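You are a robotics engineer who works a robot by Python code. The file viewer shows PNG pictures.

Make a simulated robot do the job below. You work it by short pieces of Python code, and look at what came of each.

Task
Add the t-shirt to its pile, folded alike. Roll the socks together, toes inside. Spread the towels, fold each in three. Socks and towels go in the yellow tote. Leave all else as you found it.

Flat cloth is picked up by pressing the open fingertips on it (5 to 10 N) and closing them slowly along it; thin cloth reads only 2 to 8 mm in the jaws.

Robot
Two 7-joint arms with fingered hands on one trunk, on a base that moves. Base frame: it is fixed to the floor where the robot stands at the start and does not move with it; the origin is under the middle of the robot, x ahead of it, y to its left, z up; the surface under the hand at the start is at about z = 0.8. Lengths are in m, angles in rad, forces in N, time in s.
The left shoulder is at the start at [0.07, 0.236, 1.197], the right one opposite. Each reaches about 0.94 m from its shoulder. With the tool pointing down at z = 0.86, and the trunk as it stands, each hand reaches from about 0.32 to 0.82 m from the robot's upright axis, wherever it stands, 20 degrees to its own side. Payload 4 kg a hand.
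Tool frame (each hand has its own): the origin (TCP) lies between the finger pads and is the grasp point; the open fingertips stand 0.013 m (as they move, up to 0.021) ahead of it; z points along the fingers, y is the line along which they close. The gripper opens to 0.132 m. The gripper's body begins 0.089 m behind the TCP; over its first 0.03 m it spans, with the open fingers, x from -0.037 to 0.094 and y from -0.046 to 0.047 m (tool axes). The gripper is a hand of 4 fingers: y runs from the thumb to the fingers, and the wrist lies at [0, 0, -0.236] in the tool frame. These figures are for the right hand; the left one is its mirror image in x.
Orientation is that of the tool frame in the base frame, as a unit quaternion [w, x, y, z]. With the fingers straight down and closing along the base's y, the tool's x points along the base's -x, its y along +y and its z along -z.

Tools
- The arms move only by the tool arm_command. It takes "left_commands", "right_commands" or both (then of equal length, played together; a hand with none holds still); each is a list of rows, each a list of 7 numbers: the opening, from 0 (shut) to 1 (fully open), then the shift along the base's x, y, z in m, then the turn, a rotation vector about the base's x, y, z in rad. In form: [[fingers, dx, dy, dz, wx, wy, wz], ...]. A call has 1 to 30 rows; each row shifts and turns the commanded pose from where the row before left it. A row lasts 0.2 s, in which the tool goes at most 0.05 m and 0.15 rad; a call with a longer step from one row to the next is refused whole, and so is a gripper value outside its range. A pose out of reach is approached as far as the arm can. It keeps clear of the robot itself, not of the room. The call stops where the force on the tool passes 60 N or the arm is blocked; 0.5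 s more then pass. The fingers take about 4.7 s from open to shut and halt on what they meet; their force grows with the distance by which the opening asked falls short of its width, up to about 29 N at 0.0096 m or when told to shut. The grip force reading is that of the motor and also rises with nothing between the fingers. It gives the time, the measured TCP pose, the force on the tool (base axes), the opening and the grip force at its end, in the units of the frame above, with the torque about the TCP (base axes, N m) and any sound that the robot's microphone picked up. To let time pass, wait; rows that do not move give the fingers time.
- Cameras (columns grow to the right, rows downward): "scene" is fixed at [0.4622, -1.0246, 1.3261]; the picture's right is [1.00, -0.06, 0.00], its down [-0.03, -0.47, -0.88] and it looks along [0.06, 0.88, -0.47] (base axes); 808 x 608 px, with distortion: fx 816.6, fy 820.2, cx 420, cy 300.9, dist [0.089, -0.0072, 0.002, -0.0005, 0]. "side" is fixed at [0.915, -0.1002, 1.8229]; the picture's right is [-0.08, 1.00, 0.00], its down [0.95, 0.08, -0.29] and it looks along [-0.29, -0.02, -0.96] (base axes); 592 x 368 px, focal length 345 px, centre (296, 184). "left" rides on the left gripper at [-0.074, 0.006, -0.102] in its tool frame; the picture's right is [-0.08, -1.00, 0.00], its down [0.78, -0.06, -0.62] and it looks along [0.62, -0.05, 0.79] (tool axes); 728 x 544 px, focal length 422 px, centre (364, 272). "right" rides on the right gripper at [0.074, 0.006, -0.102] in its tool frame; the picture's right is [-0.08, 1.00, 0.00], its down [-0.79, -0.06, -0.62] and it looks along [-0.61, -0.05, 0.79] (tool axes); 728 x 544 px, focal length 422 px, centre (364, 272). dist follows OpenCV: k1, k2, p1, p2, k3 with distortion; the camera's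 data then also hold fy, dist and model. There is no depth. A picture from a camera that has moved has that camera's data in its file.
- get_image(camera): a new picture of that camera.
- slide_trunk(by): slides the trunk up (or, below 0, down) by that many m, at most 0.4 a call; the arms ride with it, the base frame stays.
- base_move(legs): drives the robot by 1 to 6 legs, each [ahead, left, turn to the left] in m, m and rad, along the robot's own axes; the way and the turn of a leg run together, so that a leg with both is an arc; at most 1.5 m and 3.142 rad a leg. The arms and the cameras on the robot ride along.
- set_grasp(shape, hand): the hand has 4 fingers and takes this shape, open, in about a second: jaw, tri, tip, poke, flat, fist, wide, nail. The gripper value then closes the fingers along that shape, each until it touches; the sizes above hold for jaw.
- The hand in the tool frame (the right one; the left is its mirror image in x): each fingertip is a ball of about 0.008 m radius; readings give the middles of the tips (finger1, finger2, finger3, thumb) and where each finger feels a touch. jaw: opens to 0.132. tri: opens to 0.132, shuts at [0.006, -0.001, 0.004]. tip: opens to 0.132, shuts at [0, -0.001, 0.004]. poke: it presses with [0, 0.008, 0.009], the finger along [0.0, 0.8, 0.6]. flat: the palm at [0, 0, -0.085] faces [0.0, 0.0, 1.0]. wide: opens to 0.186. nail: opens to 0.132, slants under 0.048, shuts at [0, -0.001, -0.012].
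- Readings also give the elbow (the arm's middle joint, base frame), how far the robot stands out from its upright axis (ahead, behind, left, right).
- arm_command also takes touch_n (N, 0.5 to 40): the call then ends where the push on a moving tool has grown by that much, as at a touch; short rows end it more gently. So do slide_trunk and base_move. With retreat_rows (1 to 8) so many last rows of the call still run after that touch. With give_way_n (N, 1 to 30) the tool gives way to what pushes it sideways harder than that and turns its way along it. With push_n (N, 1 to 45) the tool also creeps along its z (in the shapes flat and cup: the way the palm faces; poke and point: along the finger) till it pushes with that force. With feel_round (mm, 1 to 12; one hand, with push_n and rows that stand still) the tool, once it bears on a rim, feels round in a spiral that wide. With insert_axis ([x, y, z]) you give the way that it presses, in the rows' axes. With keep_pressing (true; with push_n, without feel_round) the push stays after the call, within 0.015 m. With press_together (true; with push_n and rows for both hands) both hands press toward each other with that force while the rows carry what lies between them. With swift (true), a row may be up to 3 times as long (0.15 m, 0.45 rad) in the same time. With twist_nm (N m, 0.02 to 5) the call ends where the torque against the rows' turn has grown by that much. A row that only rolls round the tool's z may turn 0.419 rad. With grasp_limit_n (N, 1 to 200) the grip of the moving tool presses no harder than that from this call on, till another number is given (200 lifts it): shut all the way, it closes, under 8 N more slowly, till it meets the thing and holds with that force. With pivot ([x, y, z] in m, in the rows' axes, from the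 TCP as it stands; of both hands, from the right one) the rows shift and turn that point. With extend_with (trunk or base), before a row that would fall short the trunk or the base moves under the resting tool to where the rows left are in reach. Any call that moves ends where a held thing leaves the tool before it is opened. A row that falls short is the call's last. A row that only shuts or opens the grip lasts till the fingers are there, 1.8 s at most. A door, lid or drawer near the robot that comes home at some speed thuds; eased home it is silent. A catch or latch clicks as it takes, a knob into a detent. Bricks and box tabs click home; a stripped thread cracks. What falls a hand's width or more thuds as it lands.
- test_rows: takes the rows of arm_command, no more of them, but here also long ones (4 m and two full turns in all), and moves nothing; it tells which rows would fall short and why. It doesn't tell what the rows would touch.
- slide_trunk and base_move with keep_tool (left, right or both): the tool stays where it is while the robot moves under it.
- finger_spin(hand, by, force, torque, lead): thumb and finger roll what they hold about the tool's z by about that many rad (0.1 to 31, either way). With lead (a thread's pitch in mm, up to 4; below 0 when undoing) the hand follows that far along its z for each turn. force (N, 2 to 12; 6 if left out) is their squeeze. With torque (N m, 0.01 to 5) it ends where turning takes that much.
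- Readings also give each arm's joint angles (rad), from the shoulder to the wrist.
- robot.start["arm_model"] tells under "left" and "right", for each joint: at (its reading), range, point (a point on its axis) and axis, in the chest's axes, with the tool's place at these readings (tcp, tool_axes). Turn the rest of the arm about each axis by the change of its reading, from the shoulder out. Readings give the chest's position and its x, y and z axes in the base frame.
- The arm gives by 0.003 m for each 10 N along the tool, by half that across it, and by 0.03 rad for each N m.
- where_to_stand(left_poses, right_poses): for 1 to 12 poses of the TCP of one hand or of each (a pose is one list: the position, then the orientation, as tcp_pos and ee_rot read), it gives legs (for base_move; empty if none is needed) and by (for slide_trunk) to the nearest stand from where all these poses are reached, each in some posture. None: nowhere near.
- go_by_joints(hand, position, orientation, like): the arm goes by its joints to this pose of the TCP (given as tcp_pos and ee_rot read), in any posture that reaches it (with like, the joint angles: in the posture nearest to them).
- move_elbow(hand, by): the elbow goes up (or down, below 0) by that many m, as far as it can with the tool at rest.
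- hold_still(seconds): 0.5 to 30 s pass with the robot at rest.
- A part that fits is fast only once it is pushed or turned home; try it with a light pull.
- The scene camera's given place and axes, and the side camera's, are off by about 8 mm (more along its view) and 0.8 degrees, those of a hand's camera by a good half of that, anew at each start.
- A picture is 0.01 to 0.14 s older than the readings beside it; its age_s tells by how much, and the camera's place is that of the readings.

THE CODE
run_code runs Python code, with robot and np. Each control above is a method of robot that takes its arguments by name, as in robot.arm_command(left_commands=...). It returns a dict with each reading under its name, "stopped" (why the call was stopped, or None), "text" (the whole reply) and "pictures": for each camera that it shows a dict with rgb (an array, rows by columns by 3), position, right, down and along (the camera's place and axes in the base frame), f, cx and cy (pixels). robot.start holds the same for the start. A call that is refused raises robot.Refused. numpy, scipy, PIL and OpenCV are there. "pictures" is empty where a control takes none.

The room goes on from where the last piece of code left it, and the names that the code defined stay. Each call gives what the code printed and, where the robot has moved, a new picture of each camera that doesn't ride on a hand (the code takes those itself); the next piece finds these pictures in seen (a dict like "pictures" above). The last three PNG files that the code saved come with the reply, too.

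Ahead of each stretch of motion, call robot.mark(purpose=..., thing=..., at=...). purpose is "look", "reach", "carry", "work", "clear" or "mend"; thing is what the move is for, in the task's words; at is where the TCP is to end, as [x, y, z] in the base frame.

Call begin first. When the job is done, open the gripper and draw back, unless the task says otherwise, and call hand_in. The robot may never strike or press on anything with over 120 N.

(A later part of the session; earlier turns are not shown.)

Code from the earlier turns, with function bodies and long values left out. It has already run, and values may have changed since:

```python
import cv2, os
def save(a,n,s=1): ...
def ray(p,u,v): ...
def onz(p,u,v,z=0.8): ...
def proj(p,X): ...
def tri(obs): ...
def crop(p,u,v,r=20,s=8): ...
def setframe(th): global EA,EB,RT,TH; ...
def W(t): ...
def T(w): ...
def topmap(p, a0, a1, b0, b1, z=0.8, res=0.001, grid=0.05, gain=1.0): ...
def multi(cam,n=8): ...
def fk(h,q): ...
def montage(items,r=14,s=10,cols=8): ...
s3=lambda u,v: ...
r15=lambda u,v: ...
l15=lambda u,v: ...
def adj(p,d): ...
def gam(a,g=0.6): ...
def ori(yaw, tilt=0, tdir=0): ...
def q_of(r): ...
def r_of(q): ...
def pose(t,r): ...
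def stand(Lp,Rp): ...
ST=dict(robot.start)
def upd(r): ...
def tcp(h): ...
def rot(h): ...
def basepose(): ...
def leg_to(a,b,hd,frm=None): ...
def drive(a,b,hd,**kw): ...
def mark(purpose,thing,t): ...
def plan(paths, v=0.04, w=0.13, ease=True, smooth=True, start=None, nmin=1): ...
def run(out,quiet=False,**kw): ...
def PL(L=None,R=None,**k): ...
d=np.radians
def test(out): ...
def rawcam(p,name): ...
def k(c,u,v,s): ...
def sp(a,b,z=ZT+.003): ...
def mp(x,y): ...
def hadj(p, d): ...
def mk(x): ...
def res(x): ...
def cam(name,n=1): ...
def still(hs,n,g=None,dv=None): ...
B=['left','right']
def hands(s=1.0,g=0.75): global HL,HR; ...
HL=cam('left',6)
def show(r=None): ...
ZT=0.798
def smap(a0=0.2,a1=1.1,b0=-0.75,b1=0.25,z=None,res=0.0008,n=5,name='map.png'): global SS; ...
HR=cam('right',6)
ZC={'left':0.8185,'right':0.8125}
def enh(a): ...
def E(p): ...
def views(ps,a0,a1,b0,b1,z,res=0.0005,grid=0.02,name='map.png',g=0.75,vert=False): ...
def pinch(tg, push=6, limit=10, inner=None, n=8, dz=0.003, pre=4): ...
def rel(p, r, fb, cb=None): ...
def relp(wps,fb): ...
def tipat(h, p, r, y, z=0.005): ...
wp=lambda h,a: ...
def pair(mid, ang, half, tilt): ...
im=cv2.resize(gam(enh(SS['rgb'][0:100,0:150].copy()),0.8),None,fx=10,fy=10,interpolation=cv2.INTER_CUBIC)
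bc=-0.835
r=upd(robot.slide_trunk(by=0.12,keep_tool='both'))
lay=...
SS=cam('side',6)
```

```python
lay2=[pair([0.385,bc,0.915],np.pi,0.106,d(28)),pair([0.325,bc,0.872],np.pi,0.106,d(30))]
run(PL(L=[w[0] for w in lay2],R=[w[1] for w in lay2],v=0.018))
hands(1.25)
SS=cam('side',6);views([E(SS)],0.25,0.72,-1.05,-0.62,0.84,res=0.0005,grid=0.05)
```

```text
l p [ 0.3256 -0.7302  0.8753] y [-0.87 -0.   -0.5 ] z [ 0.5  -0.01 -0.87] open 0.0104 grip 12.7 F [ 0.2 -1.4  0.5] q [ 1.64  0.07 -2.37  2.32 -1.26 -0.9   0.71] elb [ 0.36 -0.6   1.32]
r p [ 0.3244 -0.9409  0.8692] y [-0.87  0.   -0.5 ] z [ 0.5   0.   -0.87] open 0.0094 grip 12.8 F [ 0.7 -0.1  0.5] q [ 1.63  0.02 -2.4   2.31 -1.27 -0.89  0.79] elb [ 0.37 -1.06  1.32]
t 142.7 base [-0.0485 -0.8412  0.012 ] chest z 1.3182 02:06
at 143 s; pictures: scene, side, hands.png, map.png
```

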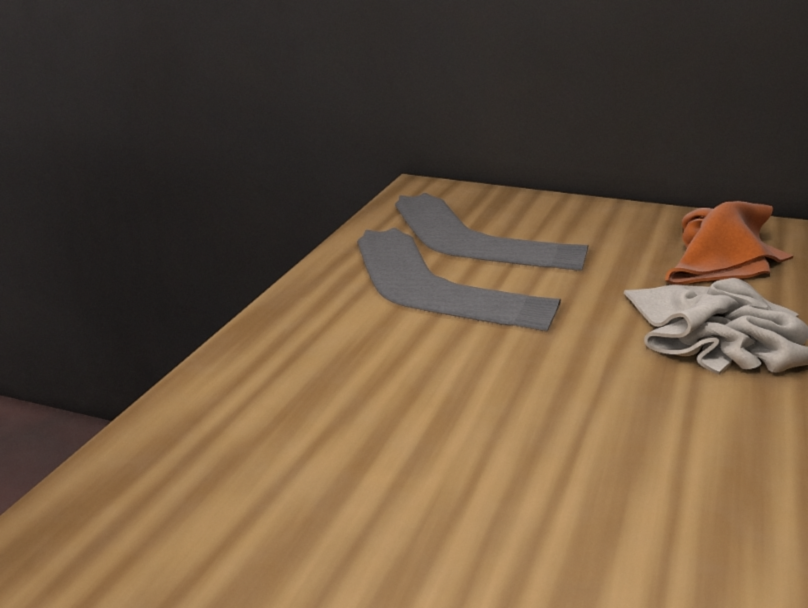

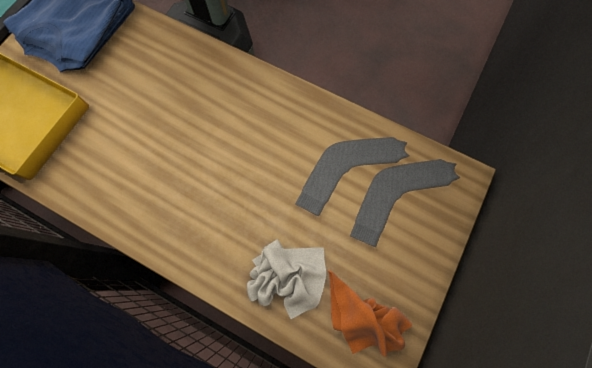

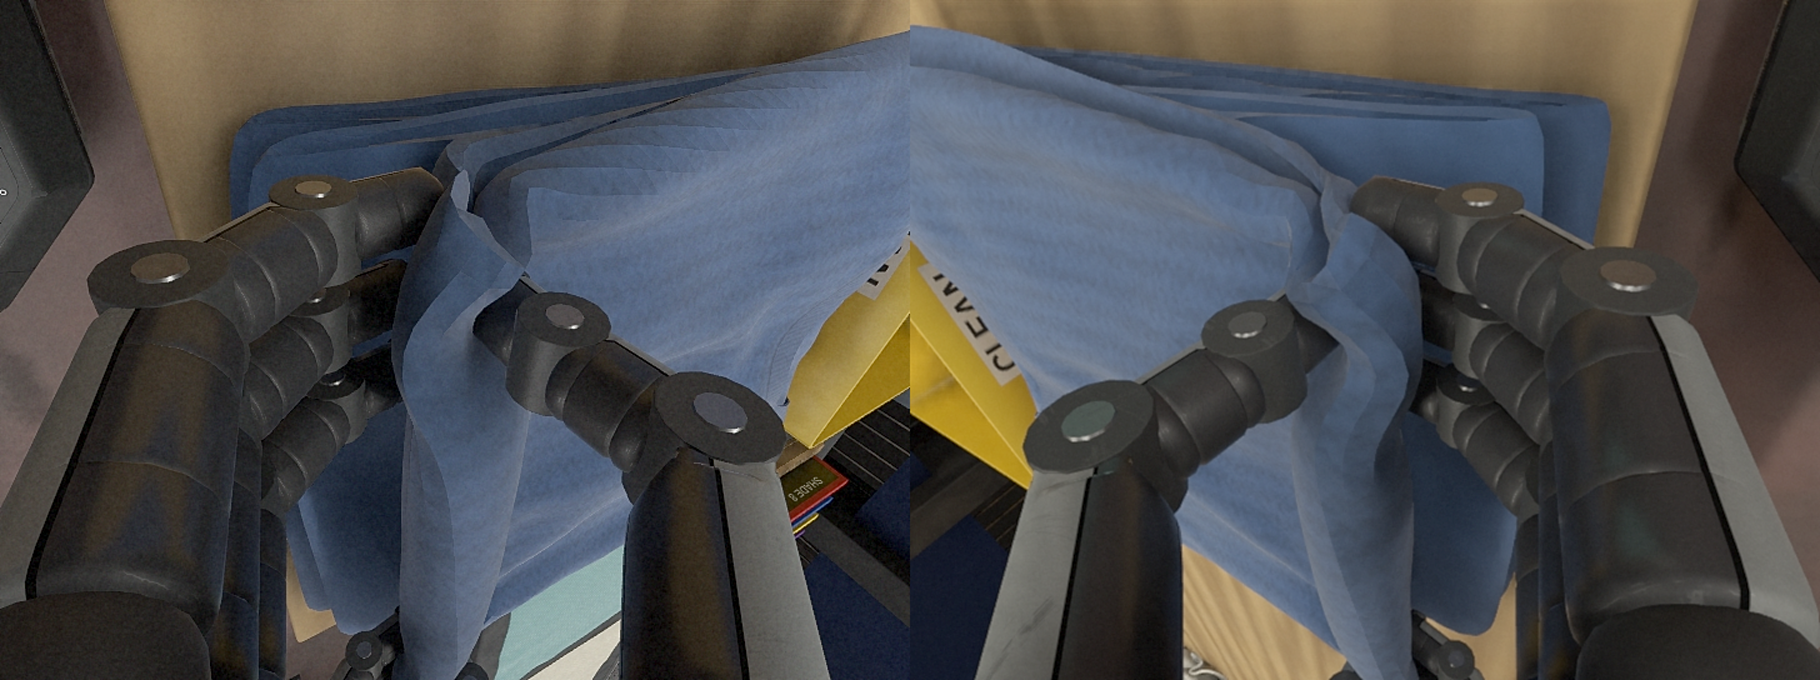

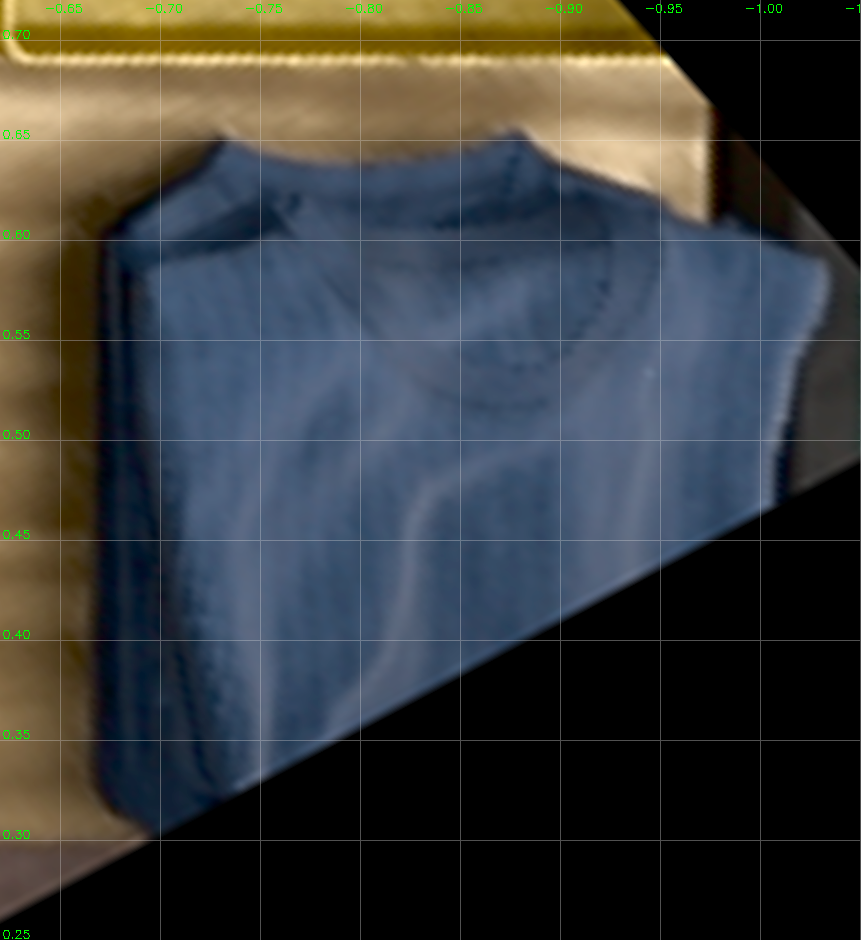

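```python
mark('clear','t-shirt',[0.33,-0.73,0.99])
w=pair([0.331,bc,0.866],np.pi,0.107,d(30))
run(PL(L=[w[0]],R=[w[1]],v=0.008),quiet=True)
run(still(B,5,g=0.04),quiet=True)
ws=[pair([0.295,bc,0.872],np.pi,0.112,d(24)),pair([0.268,bc,0.885],np.pi,0.115,d(16)),pair([0.29,bc,0.95],np.pi,0.12,d(14)),pair([0.42,bc,1.02],np.pi,0.125,d(10))]
o=PL(L=[w[0]+(0.06,) for w in ws],R=[w[1]+(0.06,) for w in ws],v=0.025)
if test(o):
    run(o);hands(1.25)
    SS=cam('side',6);views([E(SS),E(HL),E(HR)],0.22,0.72,-1.08,-0.62,0.85,res=0.0008,grid=0.05)
```

```text
13 rows: every row is in reach
l p [ 0.4197 -0.71    1.0227] y [-0.98  0.   -0.18] z [ 0.18 -0.   -0.98] open 0.0588 grip 0.1 F [-0.2 -0.5  0.2] q [ 2.04  0.5  -2.09  2.15 -1.12  0.01  0.  ] elb [ 0.3  -0.46  1.45]
r p [ 0.4211 -0.9586  1.0162] y [-0.98  0.   -0.18] z [ 0.18 -0.01 -0.98] open 0.0593 grip 0.0 F [ 0.2 -0.2  0.3] q [ 2.04  0.48 -2.11  2.14 -1.1   0.    0.04] elb [ 0.31 -1.21  1.45]
t 151.0 base [-0.0485 -0.8412  0.012 ] chest z 1.3182 02:08
at 151 s; pictures: scene, side, hands.png, map.png
```

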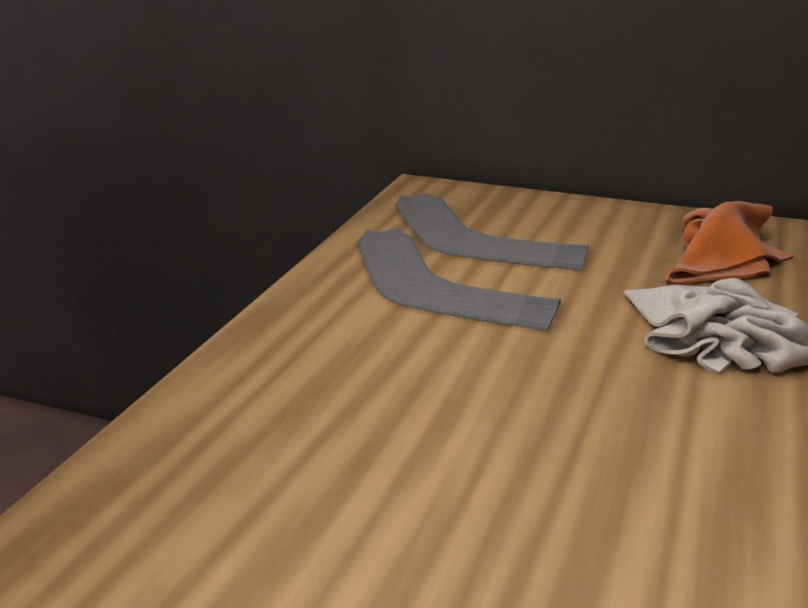

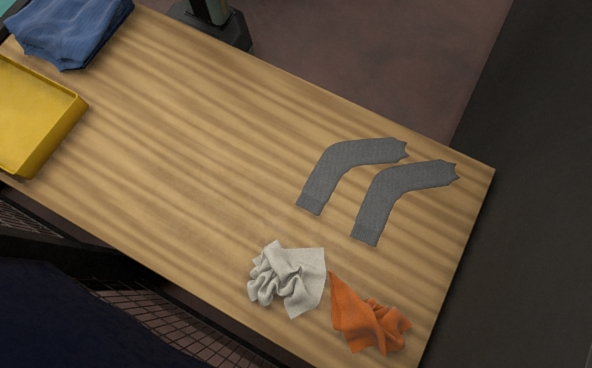

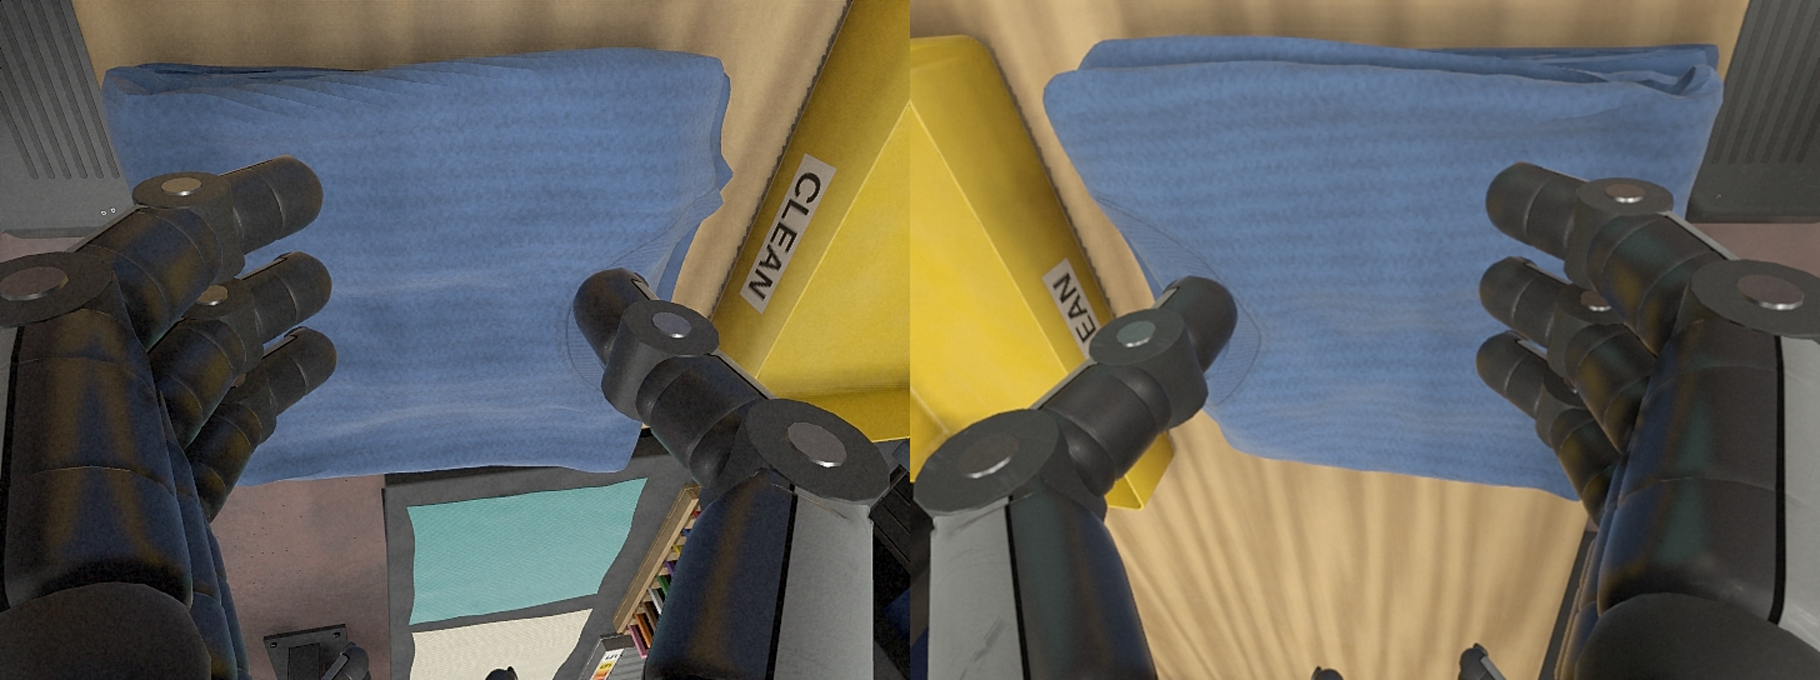

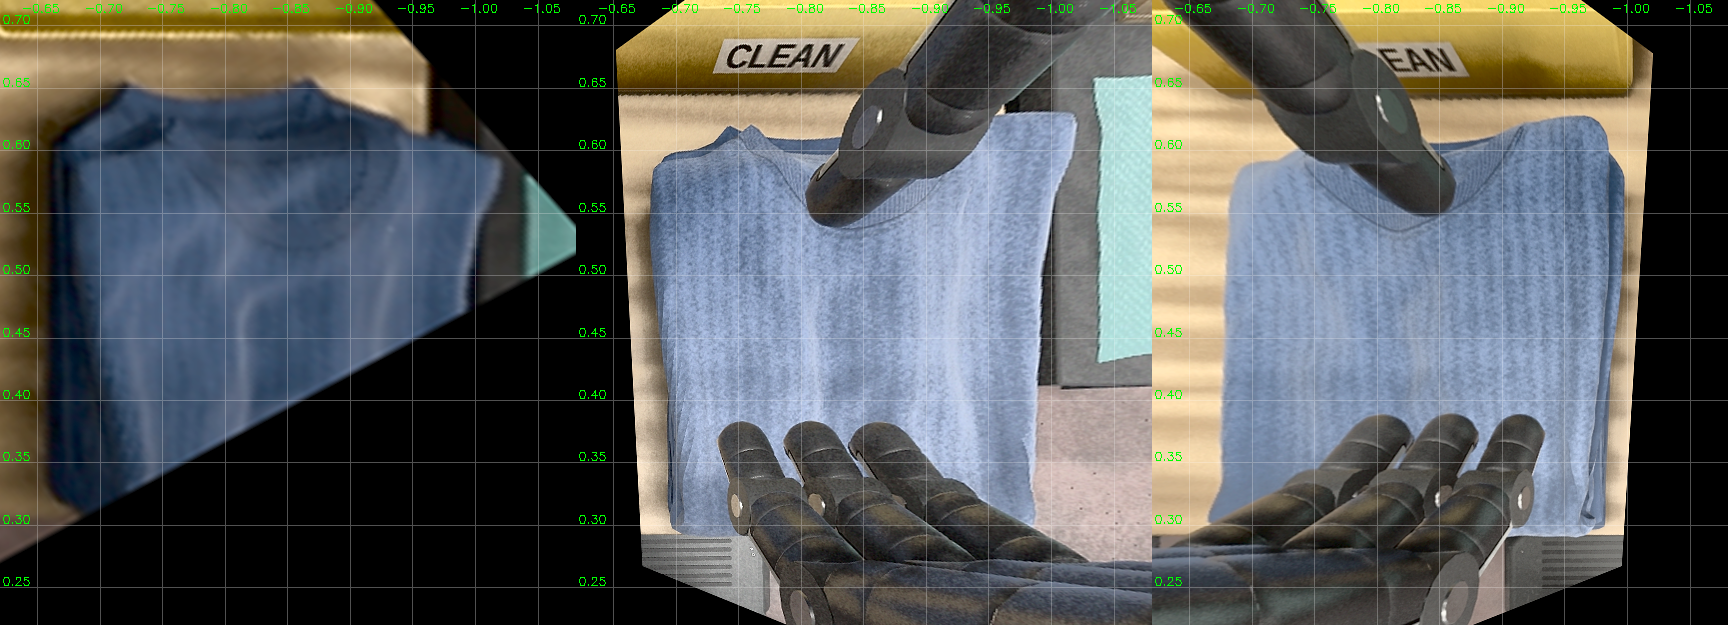

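```python
import matplotlib; matplotlib.use('Agg'); import matplotlib.pyplot as plt
def sweep(p1,p2,a0,a1,b0,b1,z0,z1,res=0.001,win=21,dz=0.001,hp=4):
    zs=np.arange(z0,z1,dz);sc=[]
    def prep(p,z):
        g=cv2.cvtColor(topmap(p,a0,a1,b0,b1,z=z,res=res,grid=0),cv2.COLOR_RGB2GRAY).astype(np.float32)
        g=np.log(g+8);return cv2.GaussianBlur(g,(0,0),0.9)-cv2.GaussianBlur(g,(0,0),hp)
    bl=lambda x:cv2.GaussianBlur(x,(0,0),win/3)
    for z in zs:
        A=prep(p1,z);Bq=prep(p2,z)
        sc.append(bl(A*Bq)/np.sqrt(bl(A*A)*bl(Bq*Bq)+1e-12))
    sc=np.array(sc);return zs[sc.argmax(0)],sc.max(0)
def showh(Z,Q,a0,a1,b0,b1,z0,z1,th=0.35,name='h.png'):
    plt.figure(figsize=(10,9));plt.imshow(np.where(Q>th,Z,np.nan),extent=[b1,b0,a0,a1],vmin=z0,vmax=z1,cmap='turbo');plt.colorbar();plt.grid(alpha=.3);plt.tight_layout();plt.savefig(name);plt.close()
HL=cam('left',8);HR=cam('right',8)
Z,Q=sweep(HL,HR,0.27,0.67,-1.03,-0.65,0.82,0.90);showh(Z,Q,0.27,0.67,-1.03,-0.65,0.82,0.89)
```

```text
Traceback (most recent call last):
  File "code53", line 2, in <module>
    import matplotlib; matplotlib.use('Agg'); import matplotlib.pyplot as plt
    ^^^^^^^^^^^^^^^^^
ModuleNotFoundError: No module named 'matplotlib'
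at 151 s; pictures: none, as the robot has not moved
```

```python
def sweep(p1,p2,a0,a1,b0,b1,z0,z1,res=0.001,win=21,dz=0.001,hp=4):
    zs=np.arange(z0,z1,dz);sc=[]
    def prep(p,z):
        g=cv2.cvtColor(topmap(p,a0,a1,b0,b1,z=z,res=res,grid=0),cv2.COLOR_RGB2GRAY).astype(np.float32)
        g=np.log(g+8);return cv2.GaussianBlur(g,(0,0),0.9)-cv2.GaussianBlur(g,(0,0),hp)
    bl=lambda x:cv2.GaussianBlur(x,(0,0),win/3)
    for z in zs:
        A=prep(p1,z);Bq=prep(p2,z)
        sc.append(bl(A*Bq)/np.sqrt(bl(A*A)*bl(Bq*Bq)+1e-12))
    sc=np.array(sc);return zs[sc.argmax(0)],sc.max(0)
def showh(Z,Q,a0,a1,b0,b1,z0,z1,th=0.35,name='h.png',step=0.03,s=2.5):
    im=cv2.applyColorMap(np.clip((Z-z0)/(z1-z0)*255,0,255).astype(np.uint8),cv2.COLORMAP_TURBO)[...,::-1].copy();im[Q<th]=0
    res=(a1-a0)/Z.shape[0];im=cv2.resize(im,None,fx=s,fy=s,interpolation=cv2.INTER_NEAREST)
    for a in np.arange(a0+step/2,a1,step):
        cv2.putText(im,'%.3f'%a,(0,int((a1-a)/res*s)),0,0.4,(255,255,255),1)
        for b in np.arange(b0+step/2,b1,step):
            i,j=int((a1-a)/res),int((b1-b)/res)
            if Q[i,j]>th: cv2.putText(im,'%d'%round((Z[i,j]-ZT)*1000),(int(j*s)-8,int(i*s)+4),0,0.5,(0,0,0),2)
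    for b in np.arange(b0+step/2,b1,step): cv2.putText(im,'%.3f'%b,(int((b1-b)/res*s)-22,12),0,0.4,(255,255,255),1)
    save(im,name)
HL=cam('left',8);HR=cam('right',8)
Z,Q=sweep(HL,HR,0.27,0.67,-1.03,-0.65,0.82,0.90);showh(Z,Q,0.27,0.67,-1.03,-0.65,0.82,0.89)
```

```text
at 151 s; pictures: h.png
```

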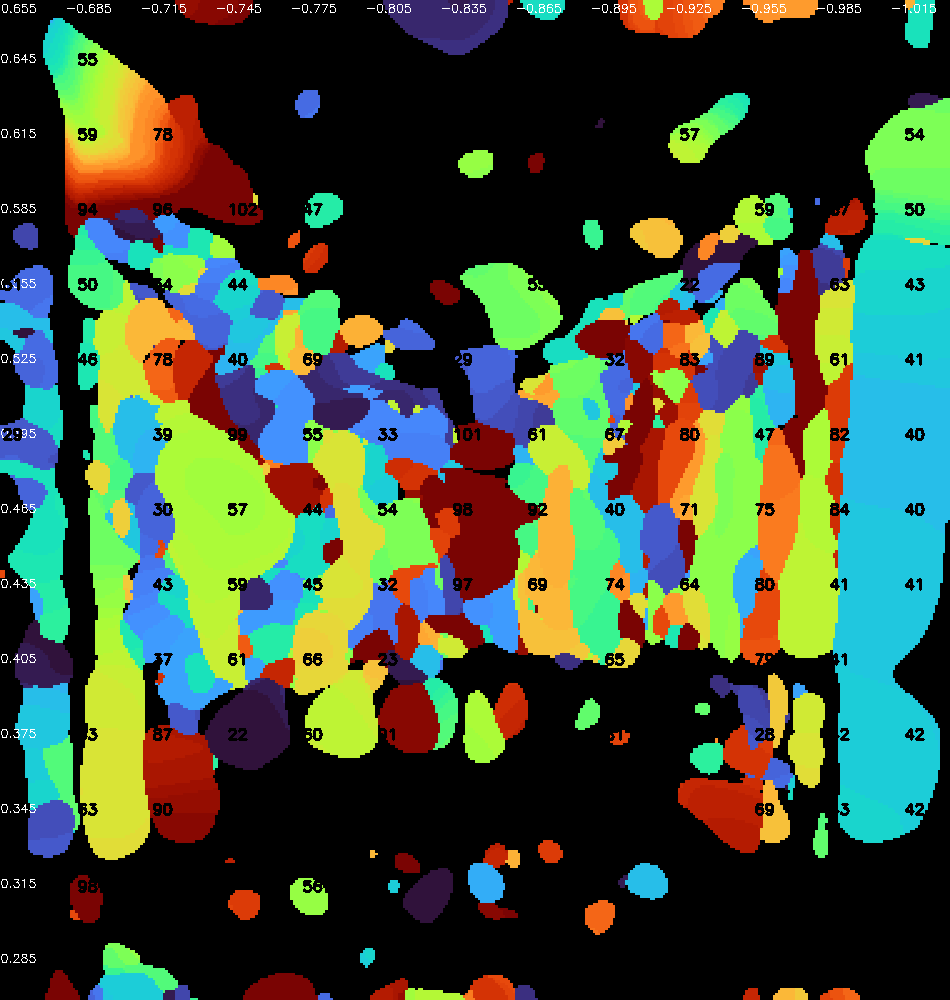

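```python
y180=ori(np.pi)
mark('work','t-shirt',[0.57,-0.94,0.85])
o=PL(L=[([0.545,-0.725,0.93],y180),([0.55,-0.727,0.866],y180)],R=[([0.565,-0.945,0.935],y180),([0.572,-0.943,0.862],y180)],v=0.035)
if test(o):
    run(o)
    run(still(B,8),push_n=4)
    mark('clear','t-shirt',[0.45,-0.95,1.0])
    run(PL(L=[([0.548,-0.727,0.91],y180),([0.47,-0.715,1.0],y180)],R=[([0.57,-0.943,0.905],y180),([0.47,-0.955,1.0],y180)],v=0.035))
    hands(1.25)
    SS=cam('side',6);views([E(SS),E(HL),E(HR)],0.22,0.72,-1.08,-0.62,0.85,res=0.0008,grid=0.05)
```

```text
8 rows: every row is in reach
l p [ 0.5504 -0.7271  0.8666] y [-1.  0.  0.] z [-0.  0. -1.] open 0.0590 grip 0.1 F [0.1 0.  1.3] q [ 1.62  0.19 -2.18  1.24 -1.01  0.23 -0.49] elb [ 0.36 -0.56  1.32]
r p [ 0.5717 -0.9434  0.8619] y [-1. -0.  0.] z [-0.  0. -1.] open 0.0593 grip 0.0 F [ 0.4 -0.5  1.4] q [ 1.62  0.15 -2.24  1.14 -0.97  0.3  -0.5 ] elb [ 0.37 -1.1   1.32]
t 153.1 base [-0.0485 -0.8412  0.012 ] chest z 1.3203 02:09
l p [ 0.55   -0.727   0.8639] y [-1.   -0.    0.01] z [-0.01  0.   -1.  ] open 0.0595 grip 0.0 F [ 0.9 -0.3  4.1] q [ 1.62  0.19 -2.18  1.23 -1.01  0.24 -0.49] elb [ 0.36 -0.56  1.32]
r p [ 0.5724 -0.9434  0.8589] y [-1. -0.  0.] z [-0.  0. -1.] open 0.0595 grip 0.0 F [ 1.1 -0.4  3.3] q [ 1.61  0.15 -2.24  1.12 -0.96  0.31 -0.51] elb [ 0.37 -1.1   1.32]
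t 155.3 base [-0.0485 -0.8412  0.012 ] chest z 1.3202 02:10
l p [ 0.4693 -0.7151  0.9993] y [-1.    0.   -0.01] z [ 0.01  0.   -1.  ] open 0.0598 grip 0.0 F [-0.1 -0.2 -0.2] q [ 1.9   0.43 -2.04  1.78 -1.18  0.21 -0.26] elb [ 0.33 -0.48  1.41]
r p [ 0.4681 -0.9553  0.9995] y [-1.  0.  0.] z [-0. -0. -1.] open 0.0598 grip 0.0 F [ 0.7 -0.3  0. ] q [ 1.93  0.42 -2.09  1.8  -1.15  0.23 -0.22] elb [ 0.33 -1.19  1.42]
t 157.9 base [-0.0485 -0.8412  0.012 ] chest z 1.3191 02:10
at 158 s; pictures: scene, side, hands.png, map.png
```

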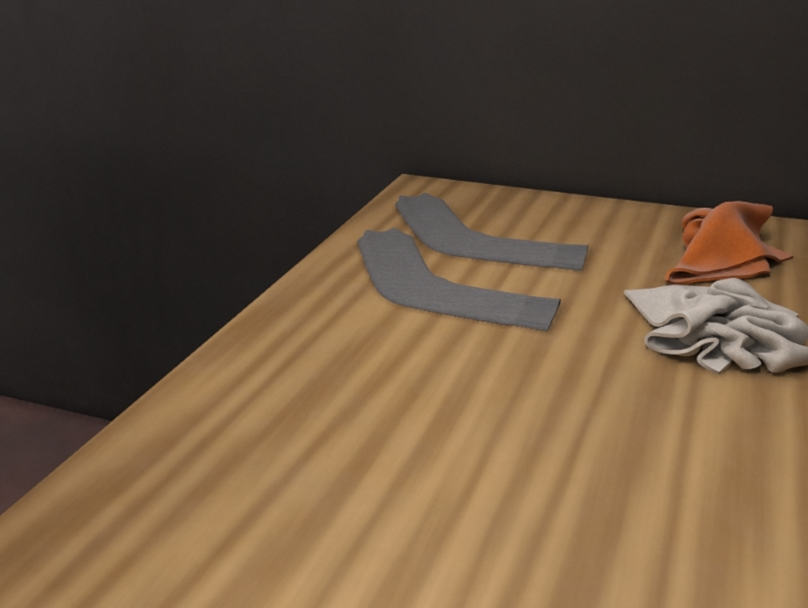

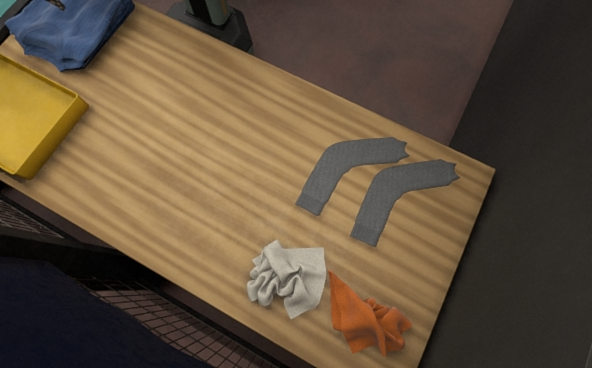

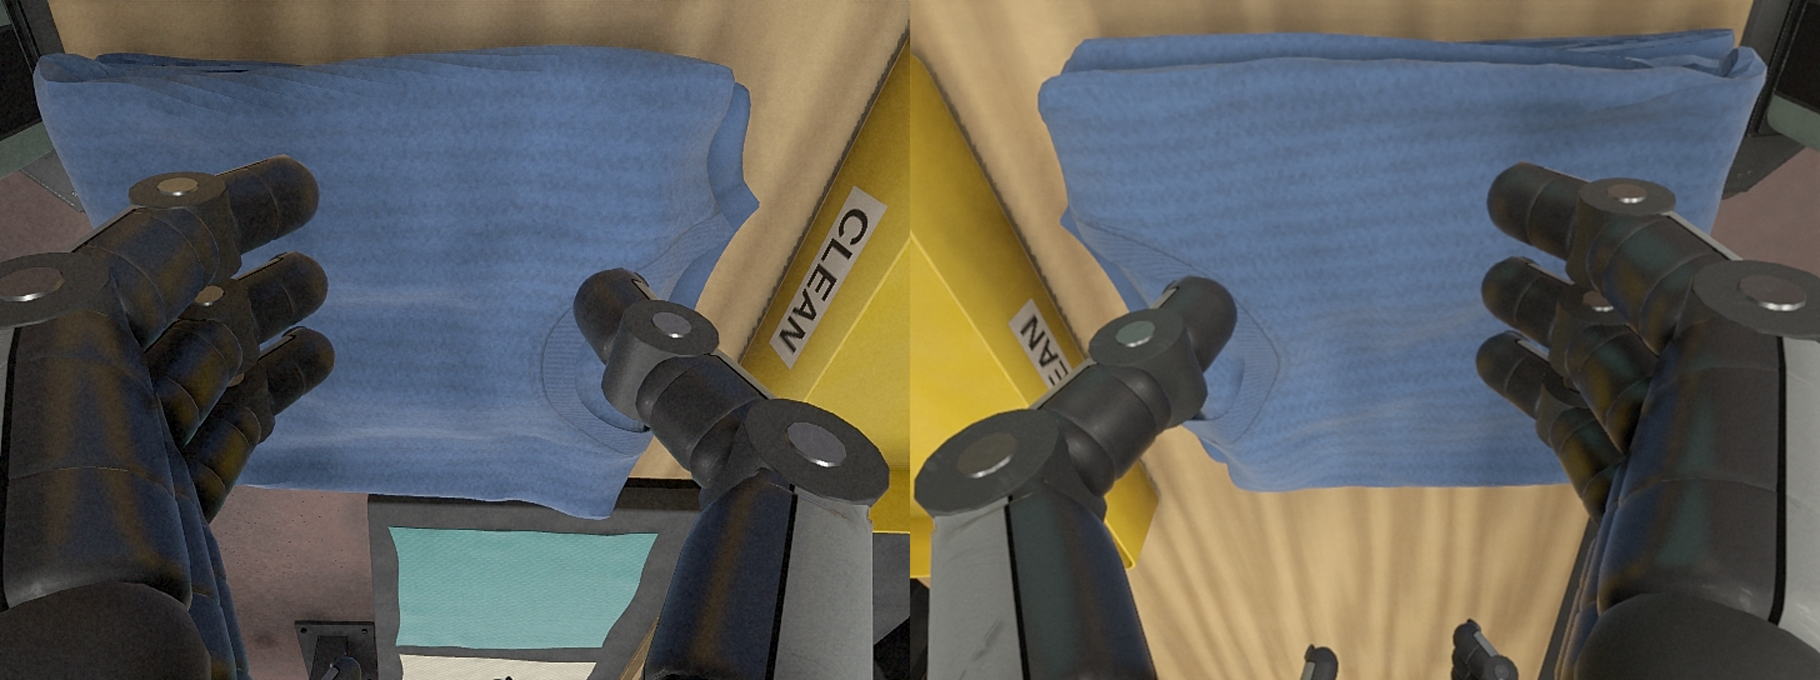

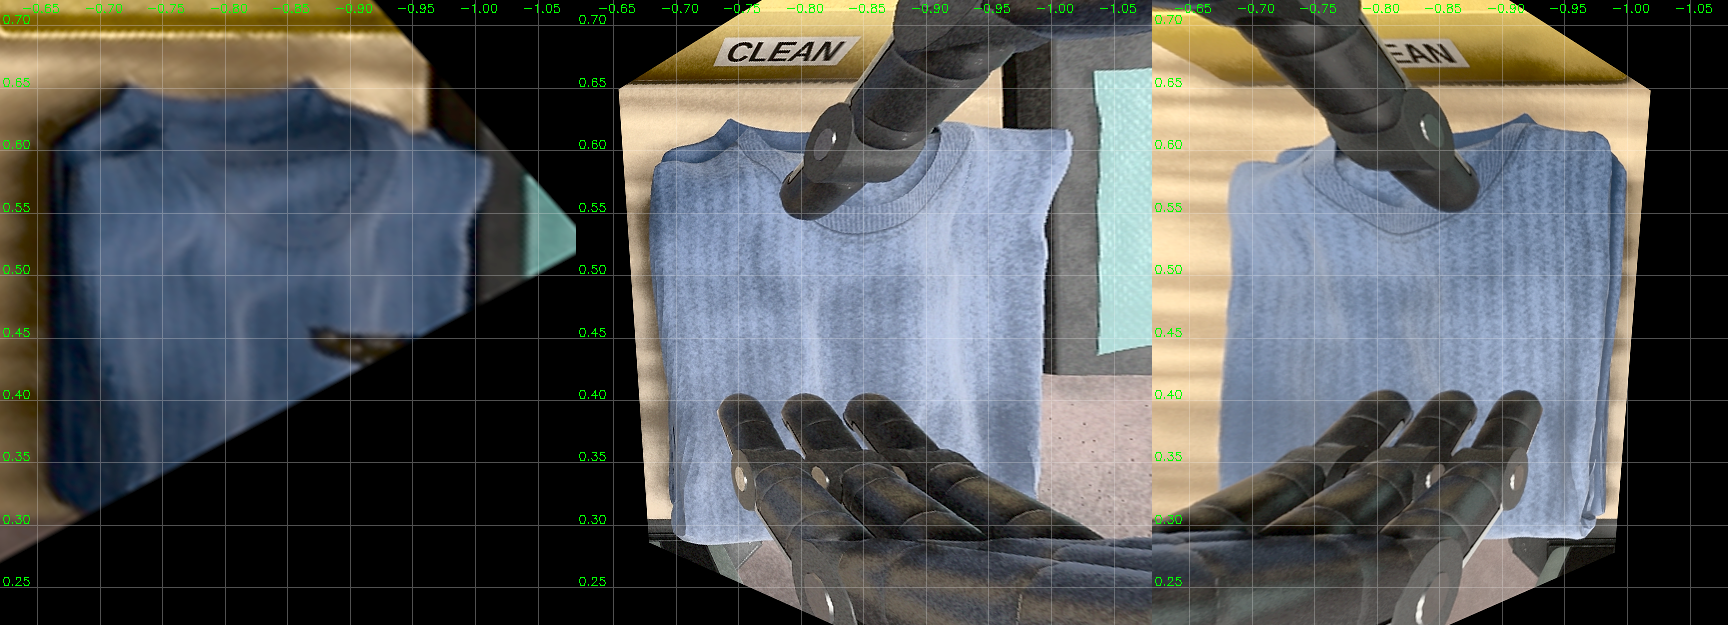

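```python
SS=cam('side',10);C2=cam('scene',6)
views([SS,C2],0.27,0.72,0.10,0.62,0.802,res=0.0006,grid=0.05)
def outline(p,a0,a1,b0,b1,z,res,fn):
    im=topmap(p,a0,a1,b0,b1,z=z,res=res,grid=0).astype(float);m=fn(im).astype(np.uint8)
    m=cv2.morphologyEx(m,cv2.MORPH_OPEN,np.ones((3,3)));cs,_=cv2.findContours(m,cv2.RETR_EXTERNAL,cv2.CHAIN_APPROX_NONE)
    return [np.c_[a1-c[:,0,1]*res,b1-c[:,0,0]*res] for c in sorted(cs,key=cv2.contourArea,reverse=True) if cv2.contourArea(c)*res*res>0.002]
grey=lambda im:(im[...,0]-im[...,2])<32
os_=outline(SS,0.29,0.70,0.12,0.60,0.802,0.001,grey);os_.sort(key=lambda c:c[:,1].mean());SA,SB=os_
from scipy.spatial import cKDTree
def icp(P_,Q_):
    Rm=np.eye(2);t=Q_.mean(0)-P_.mean(0);tr=cKDTree(Q_)
    for i in range(60):
        X=P_@Rm.T+t;dd,j=tr.query(X);Y=Q_[j];H=(P_-P_.mean(0)).T@(Y-Y.mean(0));U,_,Vt=np.linalg.svd(H);Rm=Vt.T@U.T;t=Y.mean(0)-Rm@P_.mean(0)
    return Rm,t,dd.mean()
Rba,tba,e=icp(SB,SA);print(np.degrees(np.arctan2(Rba[1,0],Rba[0,0])),tba,e)
```

```text
-3.9414346936714484 [-0.0298 -0.1404] 0.0006479098235523483
at 158 s; pictures: map.png
```

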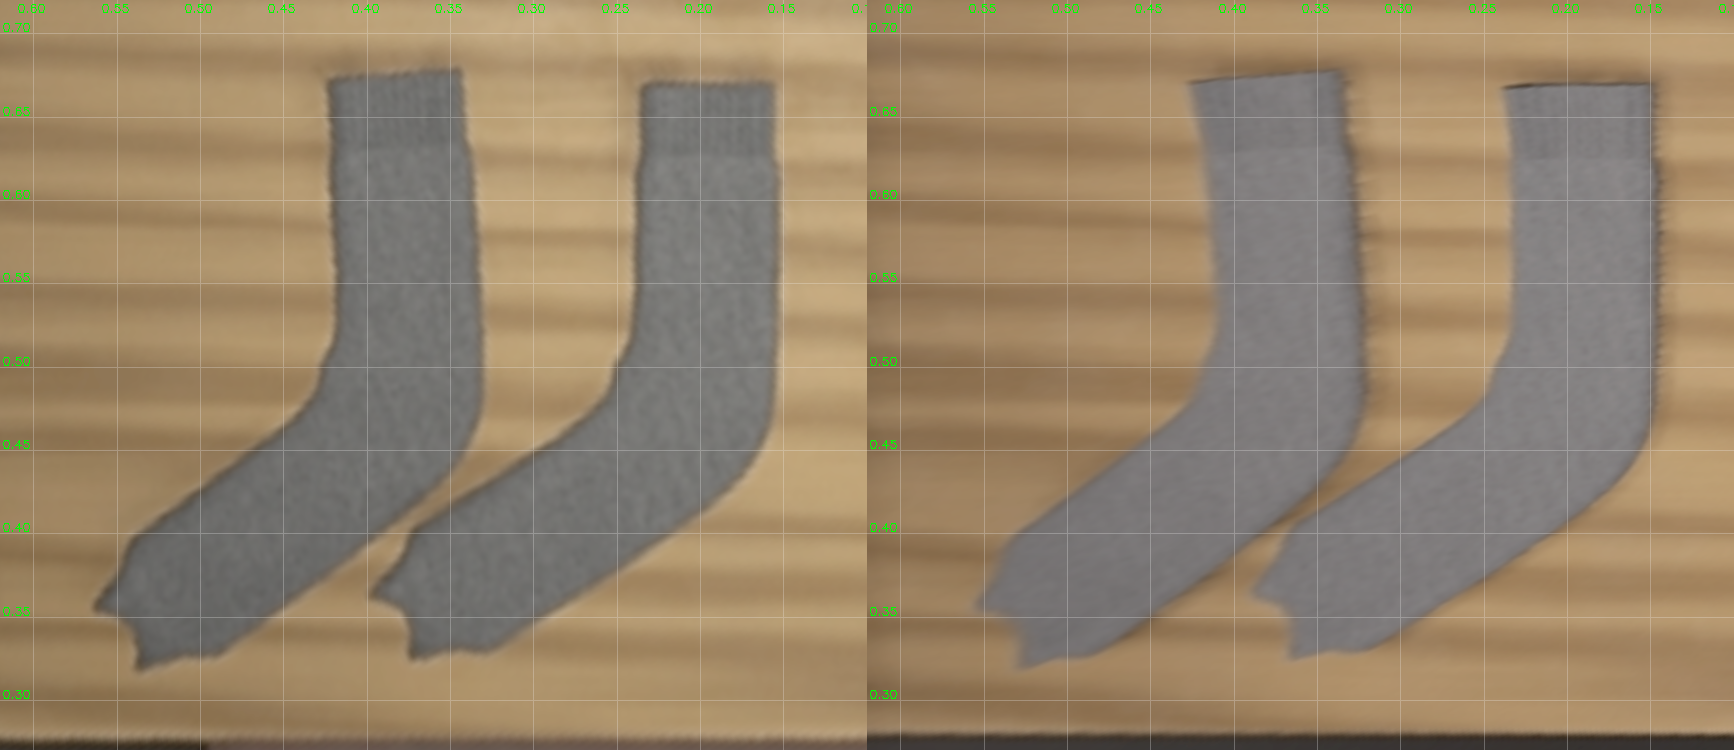

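```python
FB4=(0.09,0.005,d(43))
yT=ori(d(126));yC=ori(d(184))
pT=np.array([0.365,0.509]);pC=np.array([0.638,0.383])
lp=rel([*pT,1.02],yT,FB4);rp=rel([*pC,1.02],yC,FB4)
mark('reach','socks',[*pT,0.82])
o=PL(L=[(lp[0],lp[1],0.042)],R=[(rp[0],rp[1],0.042)],v=0.04,w=0.14)
if test(o):
    run(o)
    mid=(-0.05,-0.5,basepose()[2])
    r=upd(robot.base_move(legs=[leg_to(*mid),leg_to(*FB4,frm=mid)]));show(r);print(ST['stands out'])
```

```text
13 rows: every row is in reach
l p [ 0.4946 -0.6533  1.0199] y [ 0.1   0.99 -0.  ] z [ 0. -0. -1.] open 0.0413 grip 0.0 F [-0.1 -0.1 -0.1] q [ 2.02  0.5  -2.19  1.74 -1.12  0.31 -2.06] elb [ 0.31 -0.46  1.44]
r p [ 0.6118 -0.931   1.0201] y [-0.78  0.62 -0.  ] z [ 0. -0. -1.] open 0.0421 grip 0.1 F [ 0.7 -0.3  0.2] q [ 1.82  0.11 -2.1   1.   -1.27  0.47  0.  ] elb [ 0.36 -1.08  1.39]
t 161.1 base [-0.0485 -0.8412  0.012 ] chest z 1.3189 02:14
l p [0.3634 0.5176 1.0207] y [-0.6  0.8  0. ] z [-0.  0. -1.] open 0.0413 grip 0.1 F [ 0.3 -0.1 -0.2] q [ 2.02  0.5  -2.19  1.74 -1.12  0.31 -2.06] elb [0.09 0.54 1.44]
r p [0.6381 0.3938 1.021 ] y [-1.   -0.08 -0.  ] z [ 0.  0. -1.] open 0.0421 grip 0.1 F [0.4 0.3 0. ] q [ 1.82  0.11 -2.1   1.   -1.27  0.47  0.01] elb [0.56 0.12 1.39]
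t 166.3 base [0.0878 0.013  0.761 ] chest z 1.319 02:14
[0.72, 0.29, 0.46, 0.33]
at 166 s; pictures: scene, side
```

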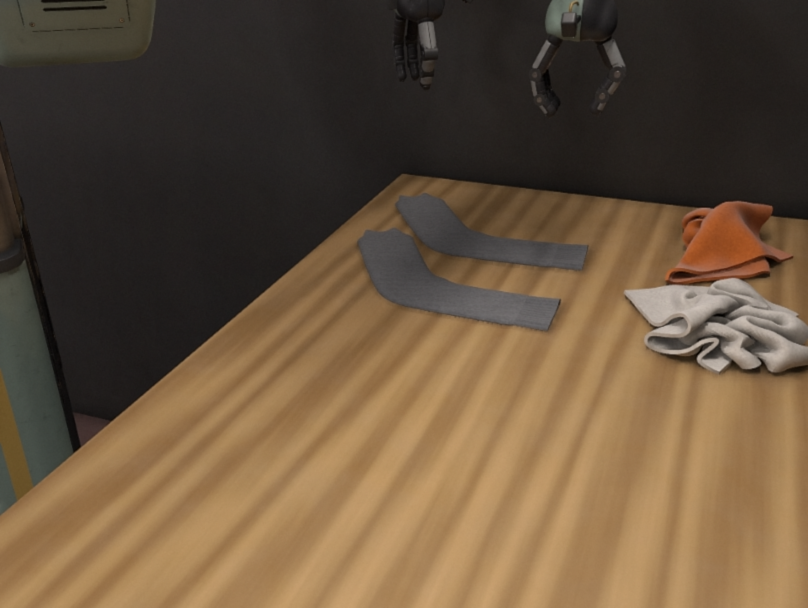

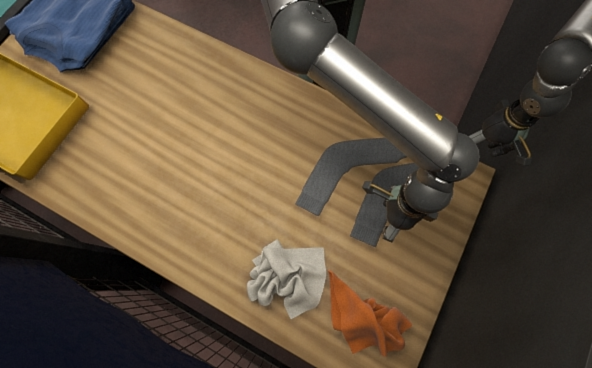

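```python
r=upd(robot.slide_trunk(by=-0.12));show(r)
hands(1.25)
views([HL],0.28,0.46,0.42,0.62,0.802,res=0.0003,name='l.png');views([HR],0.56,0.72,0.3,0.48,0.802,res=0.0003,name='r.png')
```

```text
l p [0.3628 0.5189 0.9006] y [-0.6  0.8  0. ] z [-0.  0. -1.] open 0.0413 grip 0.0 F [-0.1 -0.1  0.2] q [ 2.02  0.5  -2.19  1.74 -1.12  0.31 -2.06] elb [0.09 0.54 1.32]
r p [0.6379 0.3957 0.902 ] y [-1.   -0.08 -0.  ] z [ 0.  0. -1.] open 0.0421 grip 0.1 F [ 0.5  0.1 -0.1] q [ 1.82  0.1  -2.1   1.   -1.27  0.47  0.  ] elb [0.56 0.12 1.27]
t 168.3 base [0.0877 0.0131 0.761 ] chest z 1.1991 02:15
at 168 s; pictures: scene, side, hands.png, l.png, r.png
```

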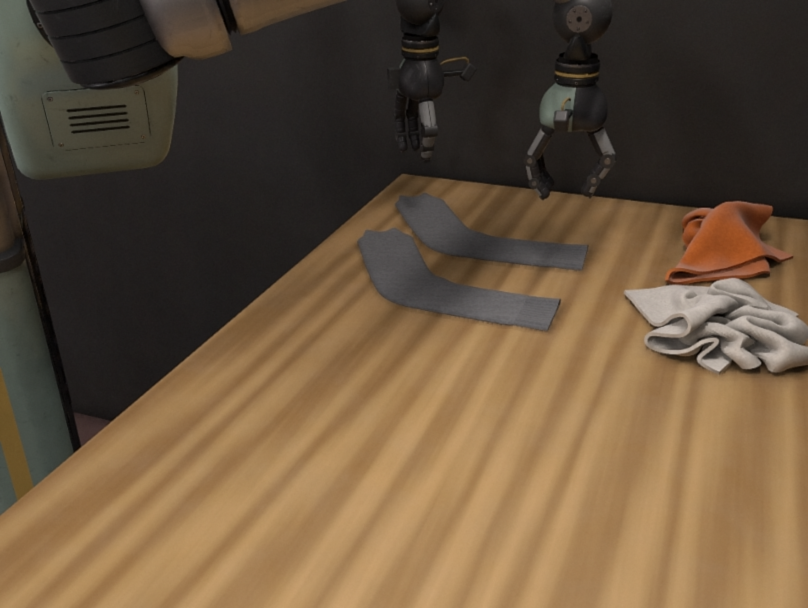

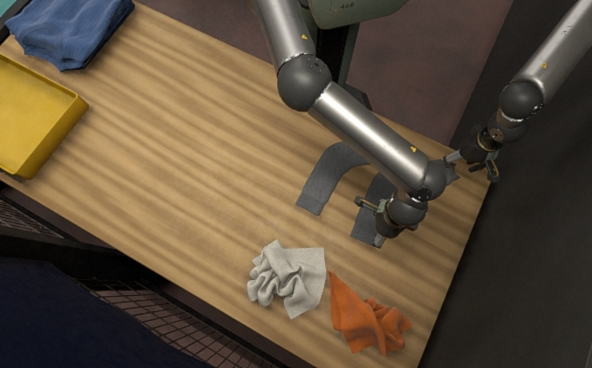

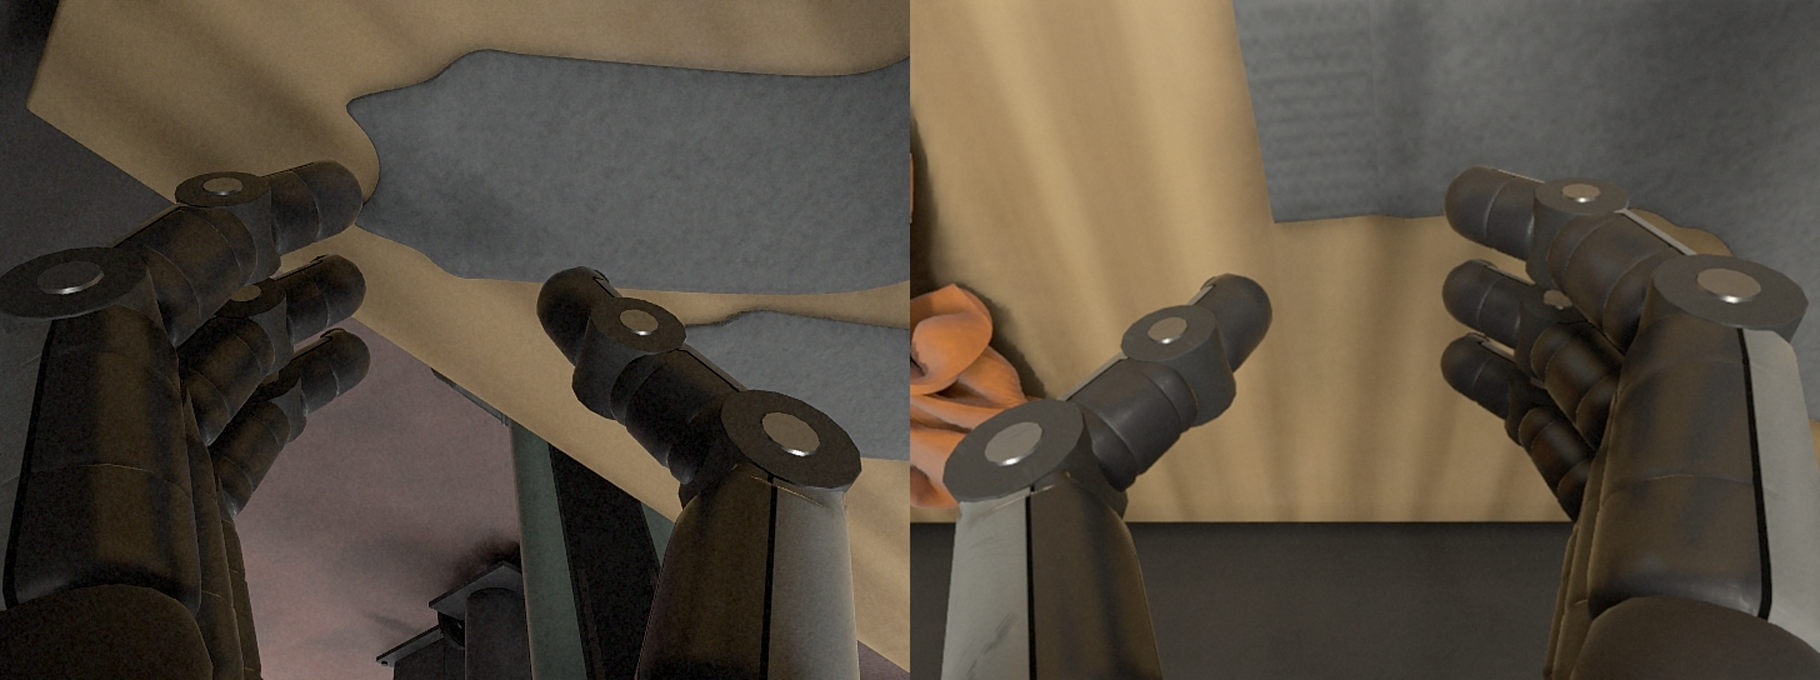

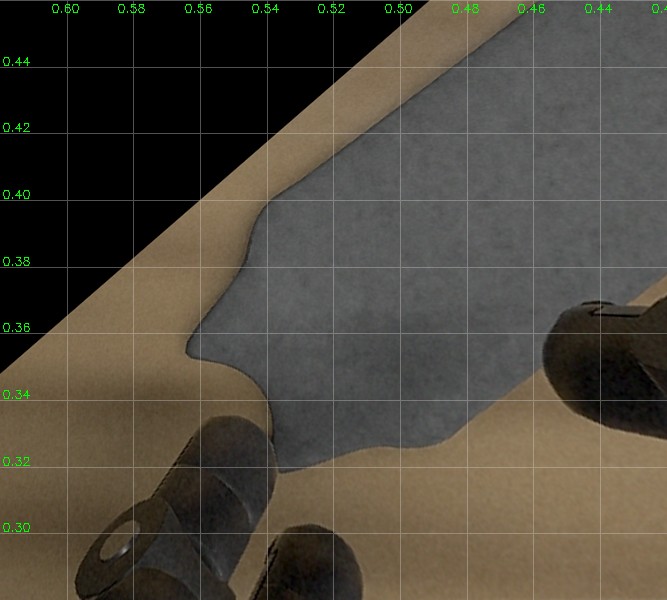

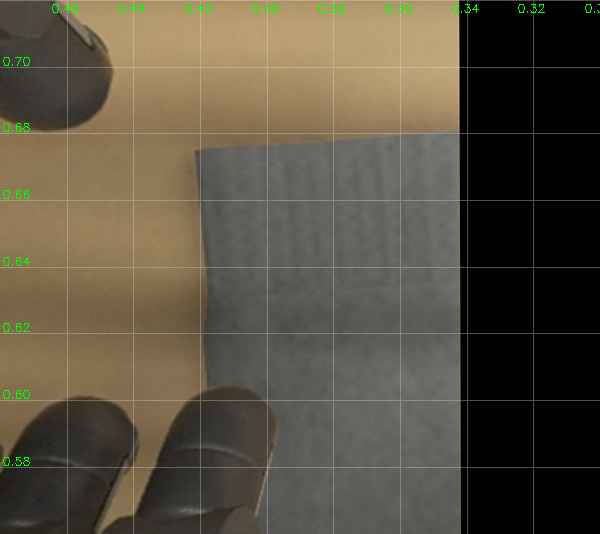

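```python
r=pinch({'left':(0.3626,0.5115,ZC['left']+0.002,yT),'right':(0.642,0.381,ZC['right']+0.002,yC)},inner={'left':-1,'right':1},limit=9,n=8,push=5)
hands(1.25)
```

```text
l p [0.3641 0.5114 0.8176] y [-0.59  0.81 -0.  ] z [ 0.  0. -1.] open 0.0421 grip 0.0 F [-0.8 -0.   5.9] q [ 1.83  0.48 -2.18  1.69 -1.06  0.16 -2.09] elb [0.11 0.55 1.26]
r p [0.6425 0.3802 0.8123] y [-1.   -0.07 -0.  ] z [ 0.  0. -1.] open 0.0421 grip 0.0 F [0.3 0.  4.5] q [ 1.67  0.14 -2.12  1.   -1.16  0.36  0.02] elb [0.57 0.11 1.22]
t 171.5 base [0.0877 0.0131 0.761 ] chest z 1.199 02:15
l p [0.3741 0.4982 0.8164] y [-0.59  0.81  0.  ] z [ 0.  0. -1.] open 0.0130 grip 8.8 F [-0.5  0.7  4.3] q [ 1.81  0.45 -2.16  1.68 -1.07  0.16 -2.06] elb [0.12 0.54 1.26]
r p [0.6255 0.3791 0.8102] y [-1.   -0.07 -0.  ] z [ 0.  0. -1.] open 0.0125 grip 9.2 F [-0.5  0.6  3.6] q [ 1.67  0.15 -2.09  1.07 -1.16  0.32  0.07] elb [0.57 0.11 1.22]
t 173.7 base [0.0877 0.0131 0.761 ] chest z 1.1989 02:15
[[-0.0231, 0.0128, 0.0045], [0.0001, 0.0118, 0.0046], [0.0229, 0.0104, 0.0041], [0.0001, -0.0091, 0.0001]]
[[0.0231, 0.0119, 0.0033], [0.0001, 0.0115, 0.0041], [-0.0231, 0.0111, 0.0045], [0.0001, -0.0089, 0.0007]]
at 174 s; pictures: scene, side, hands.png
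```

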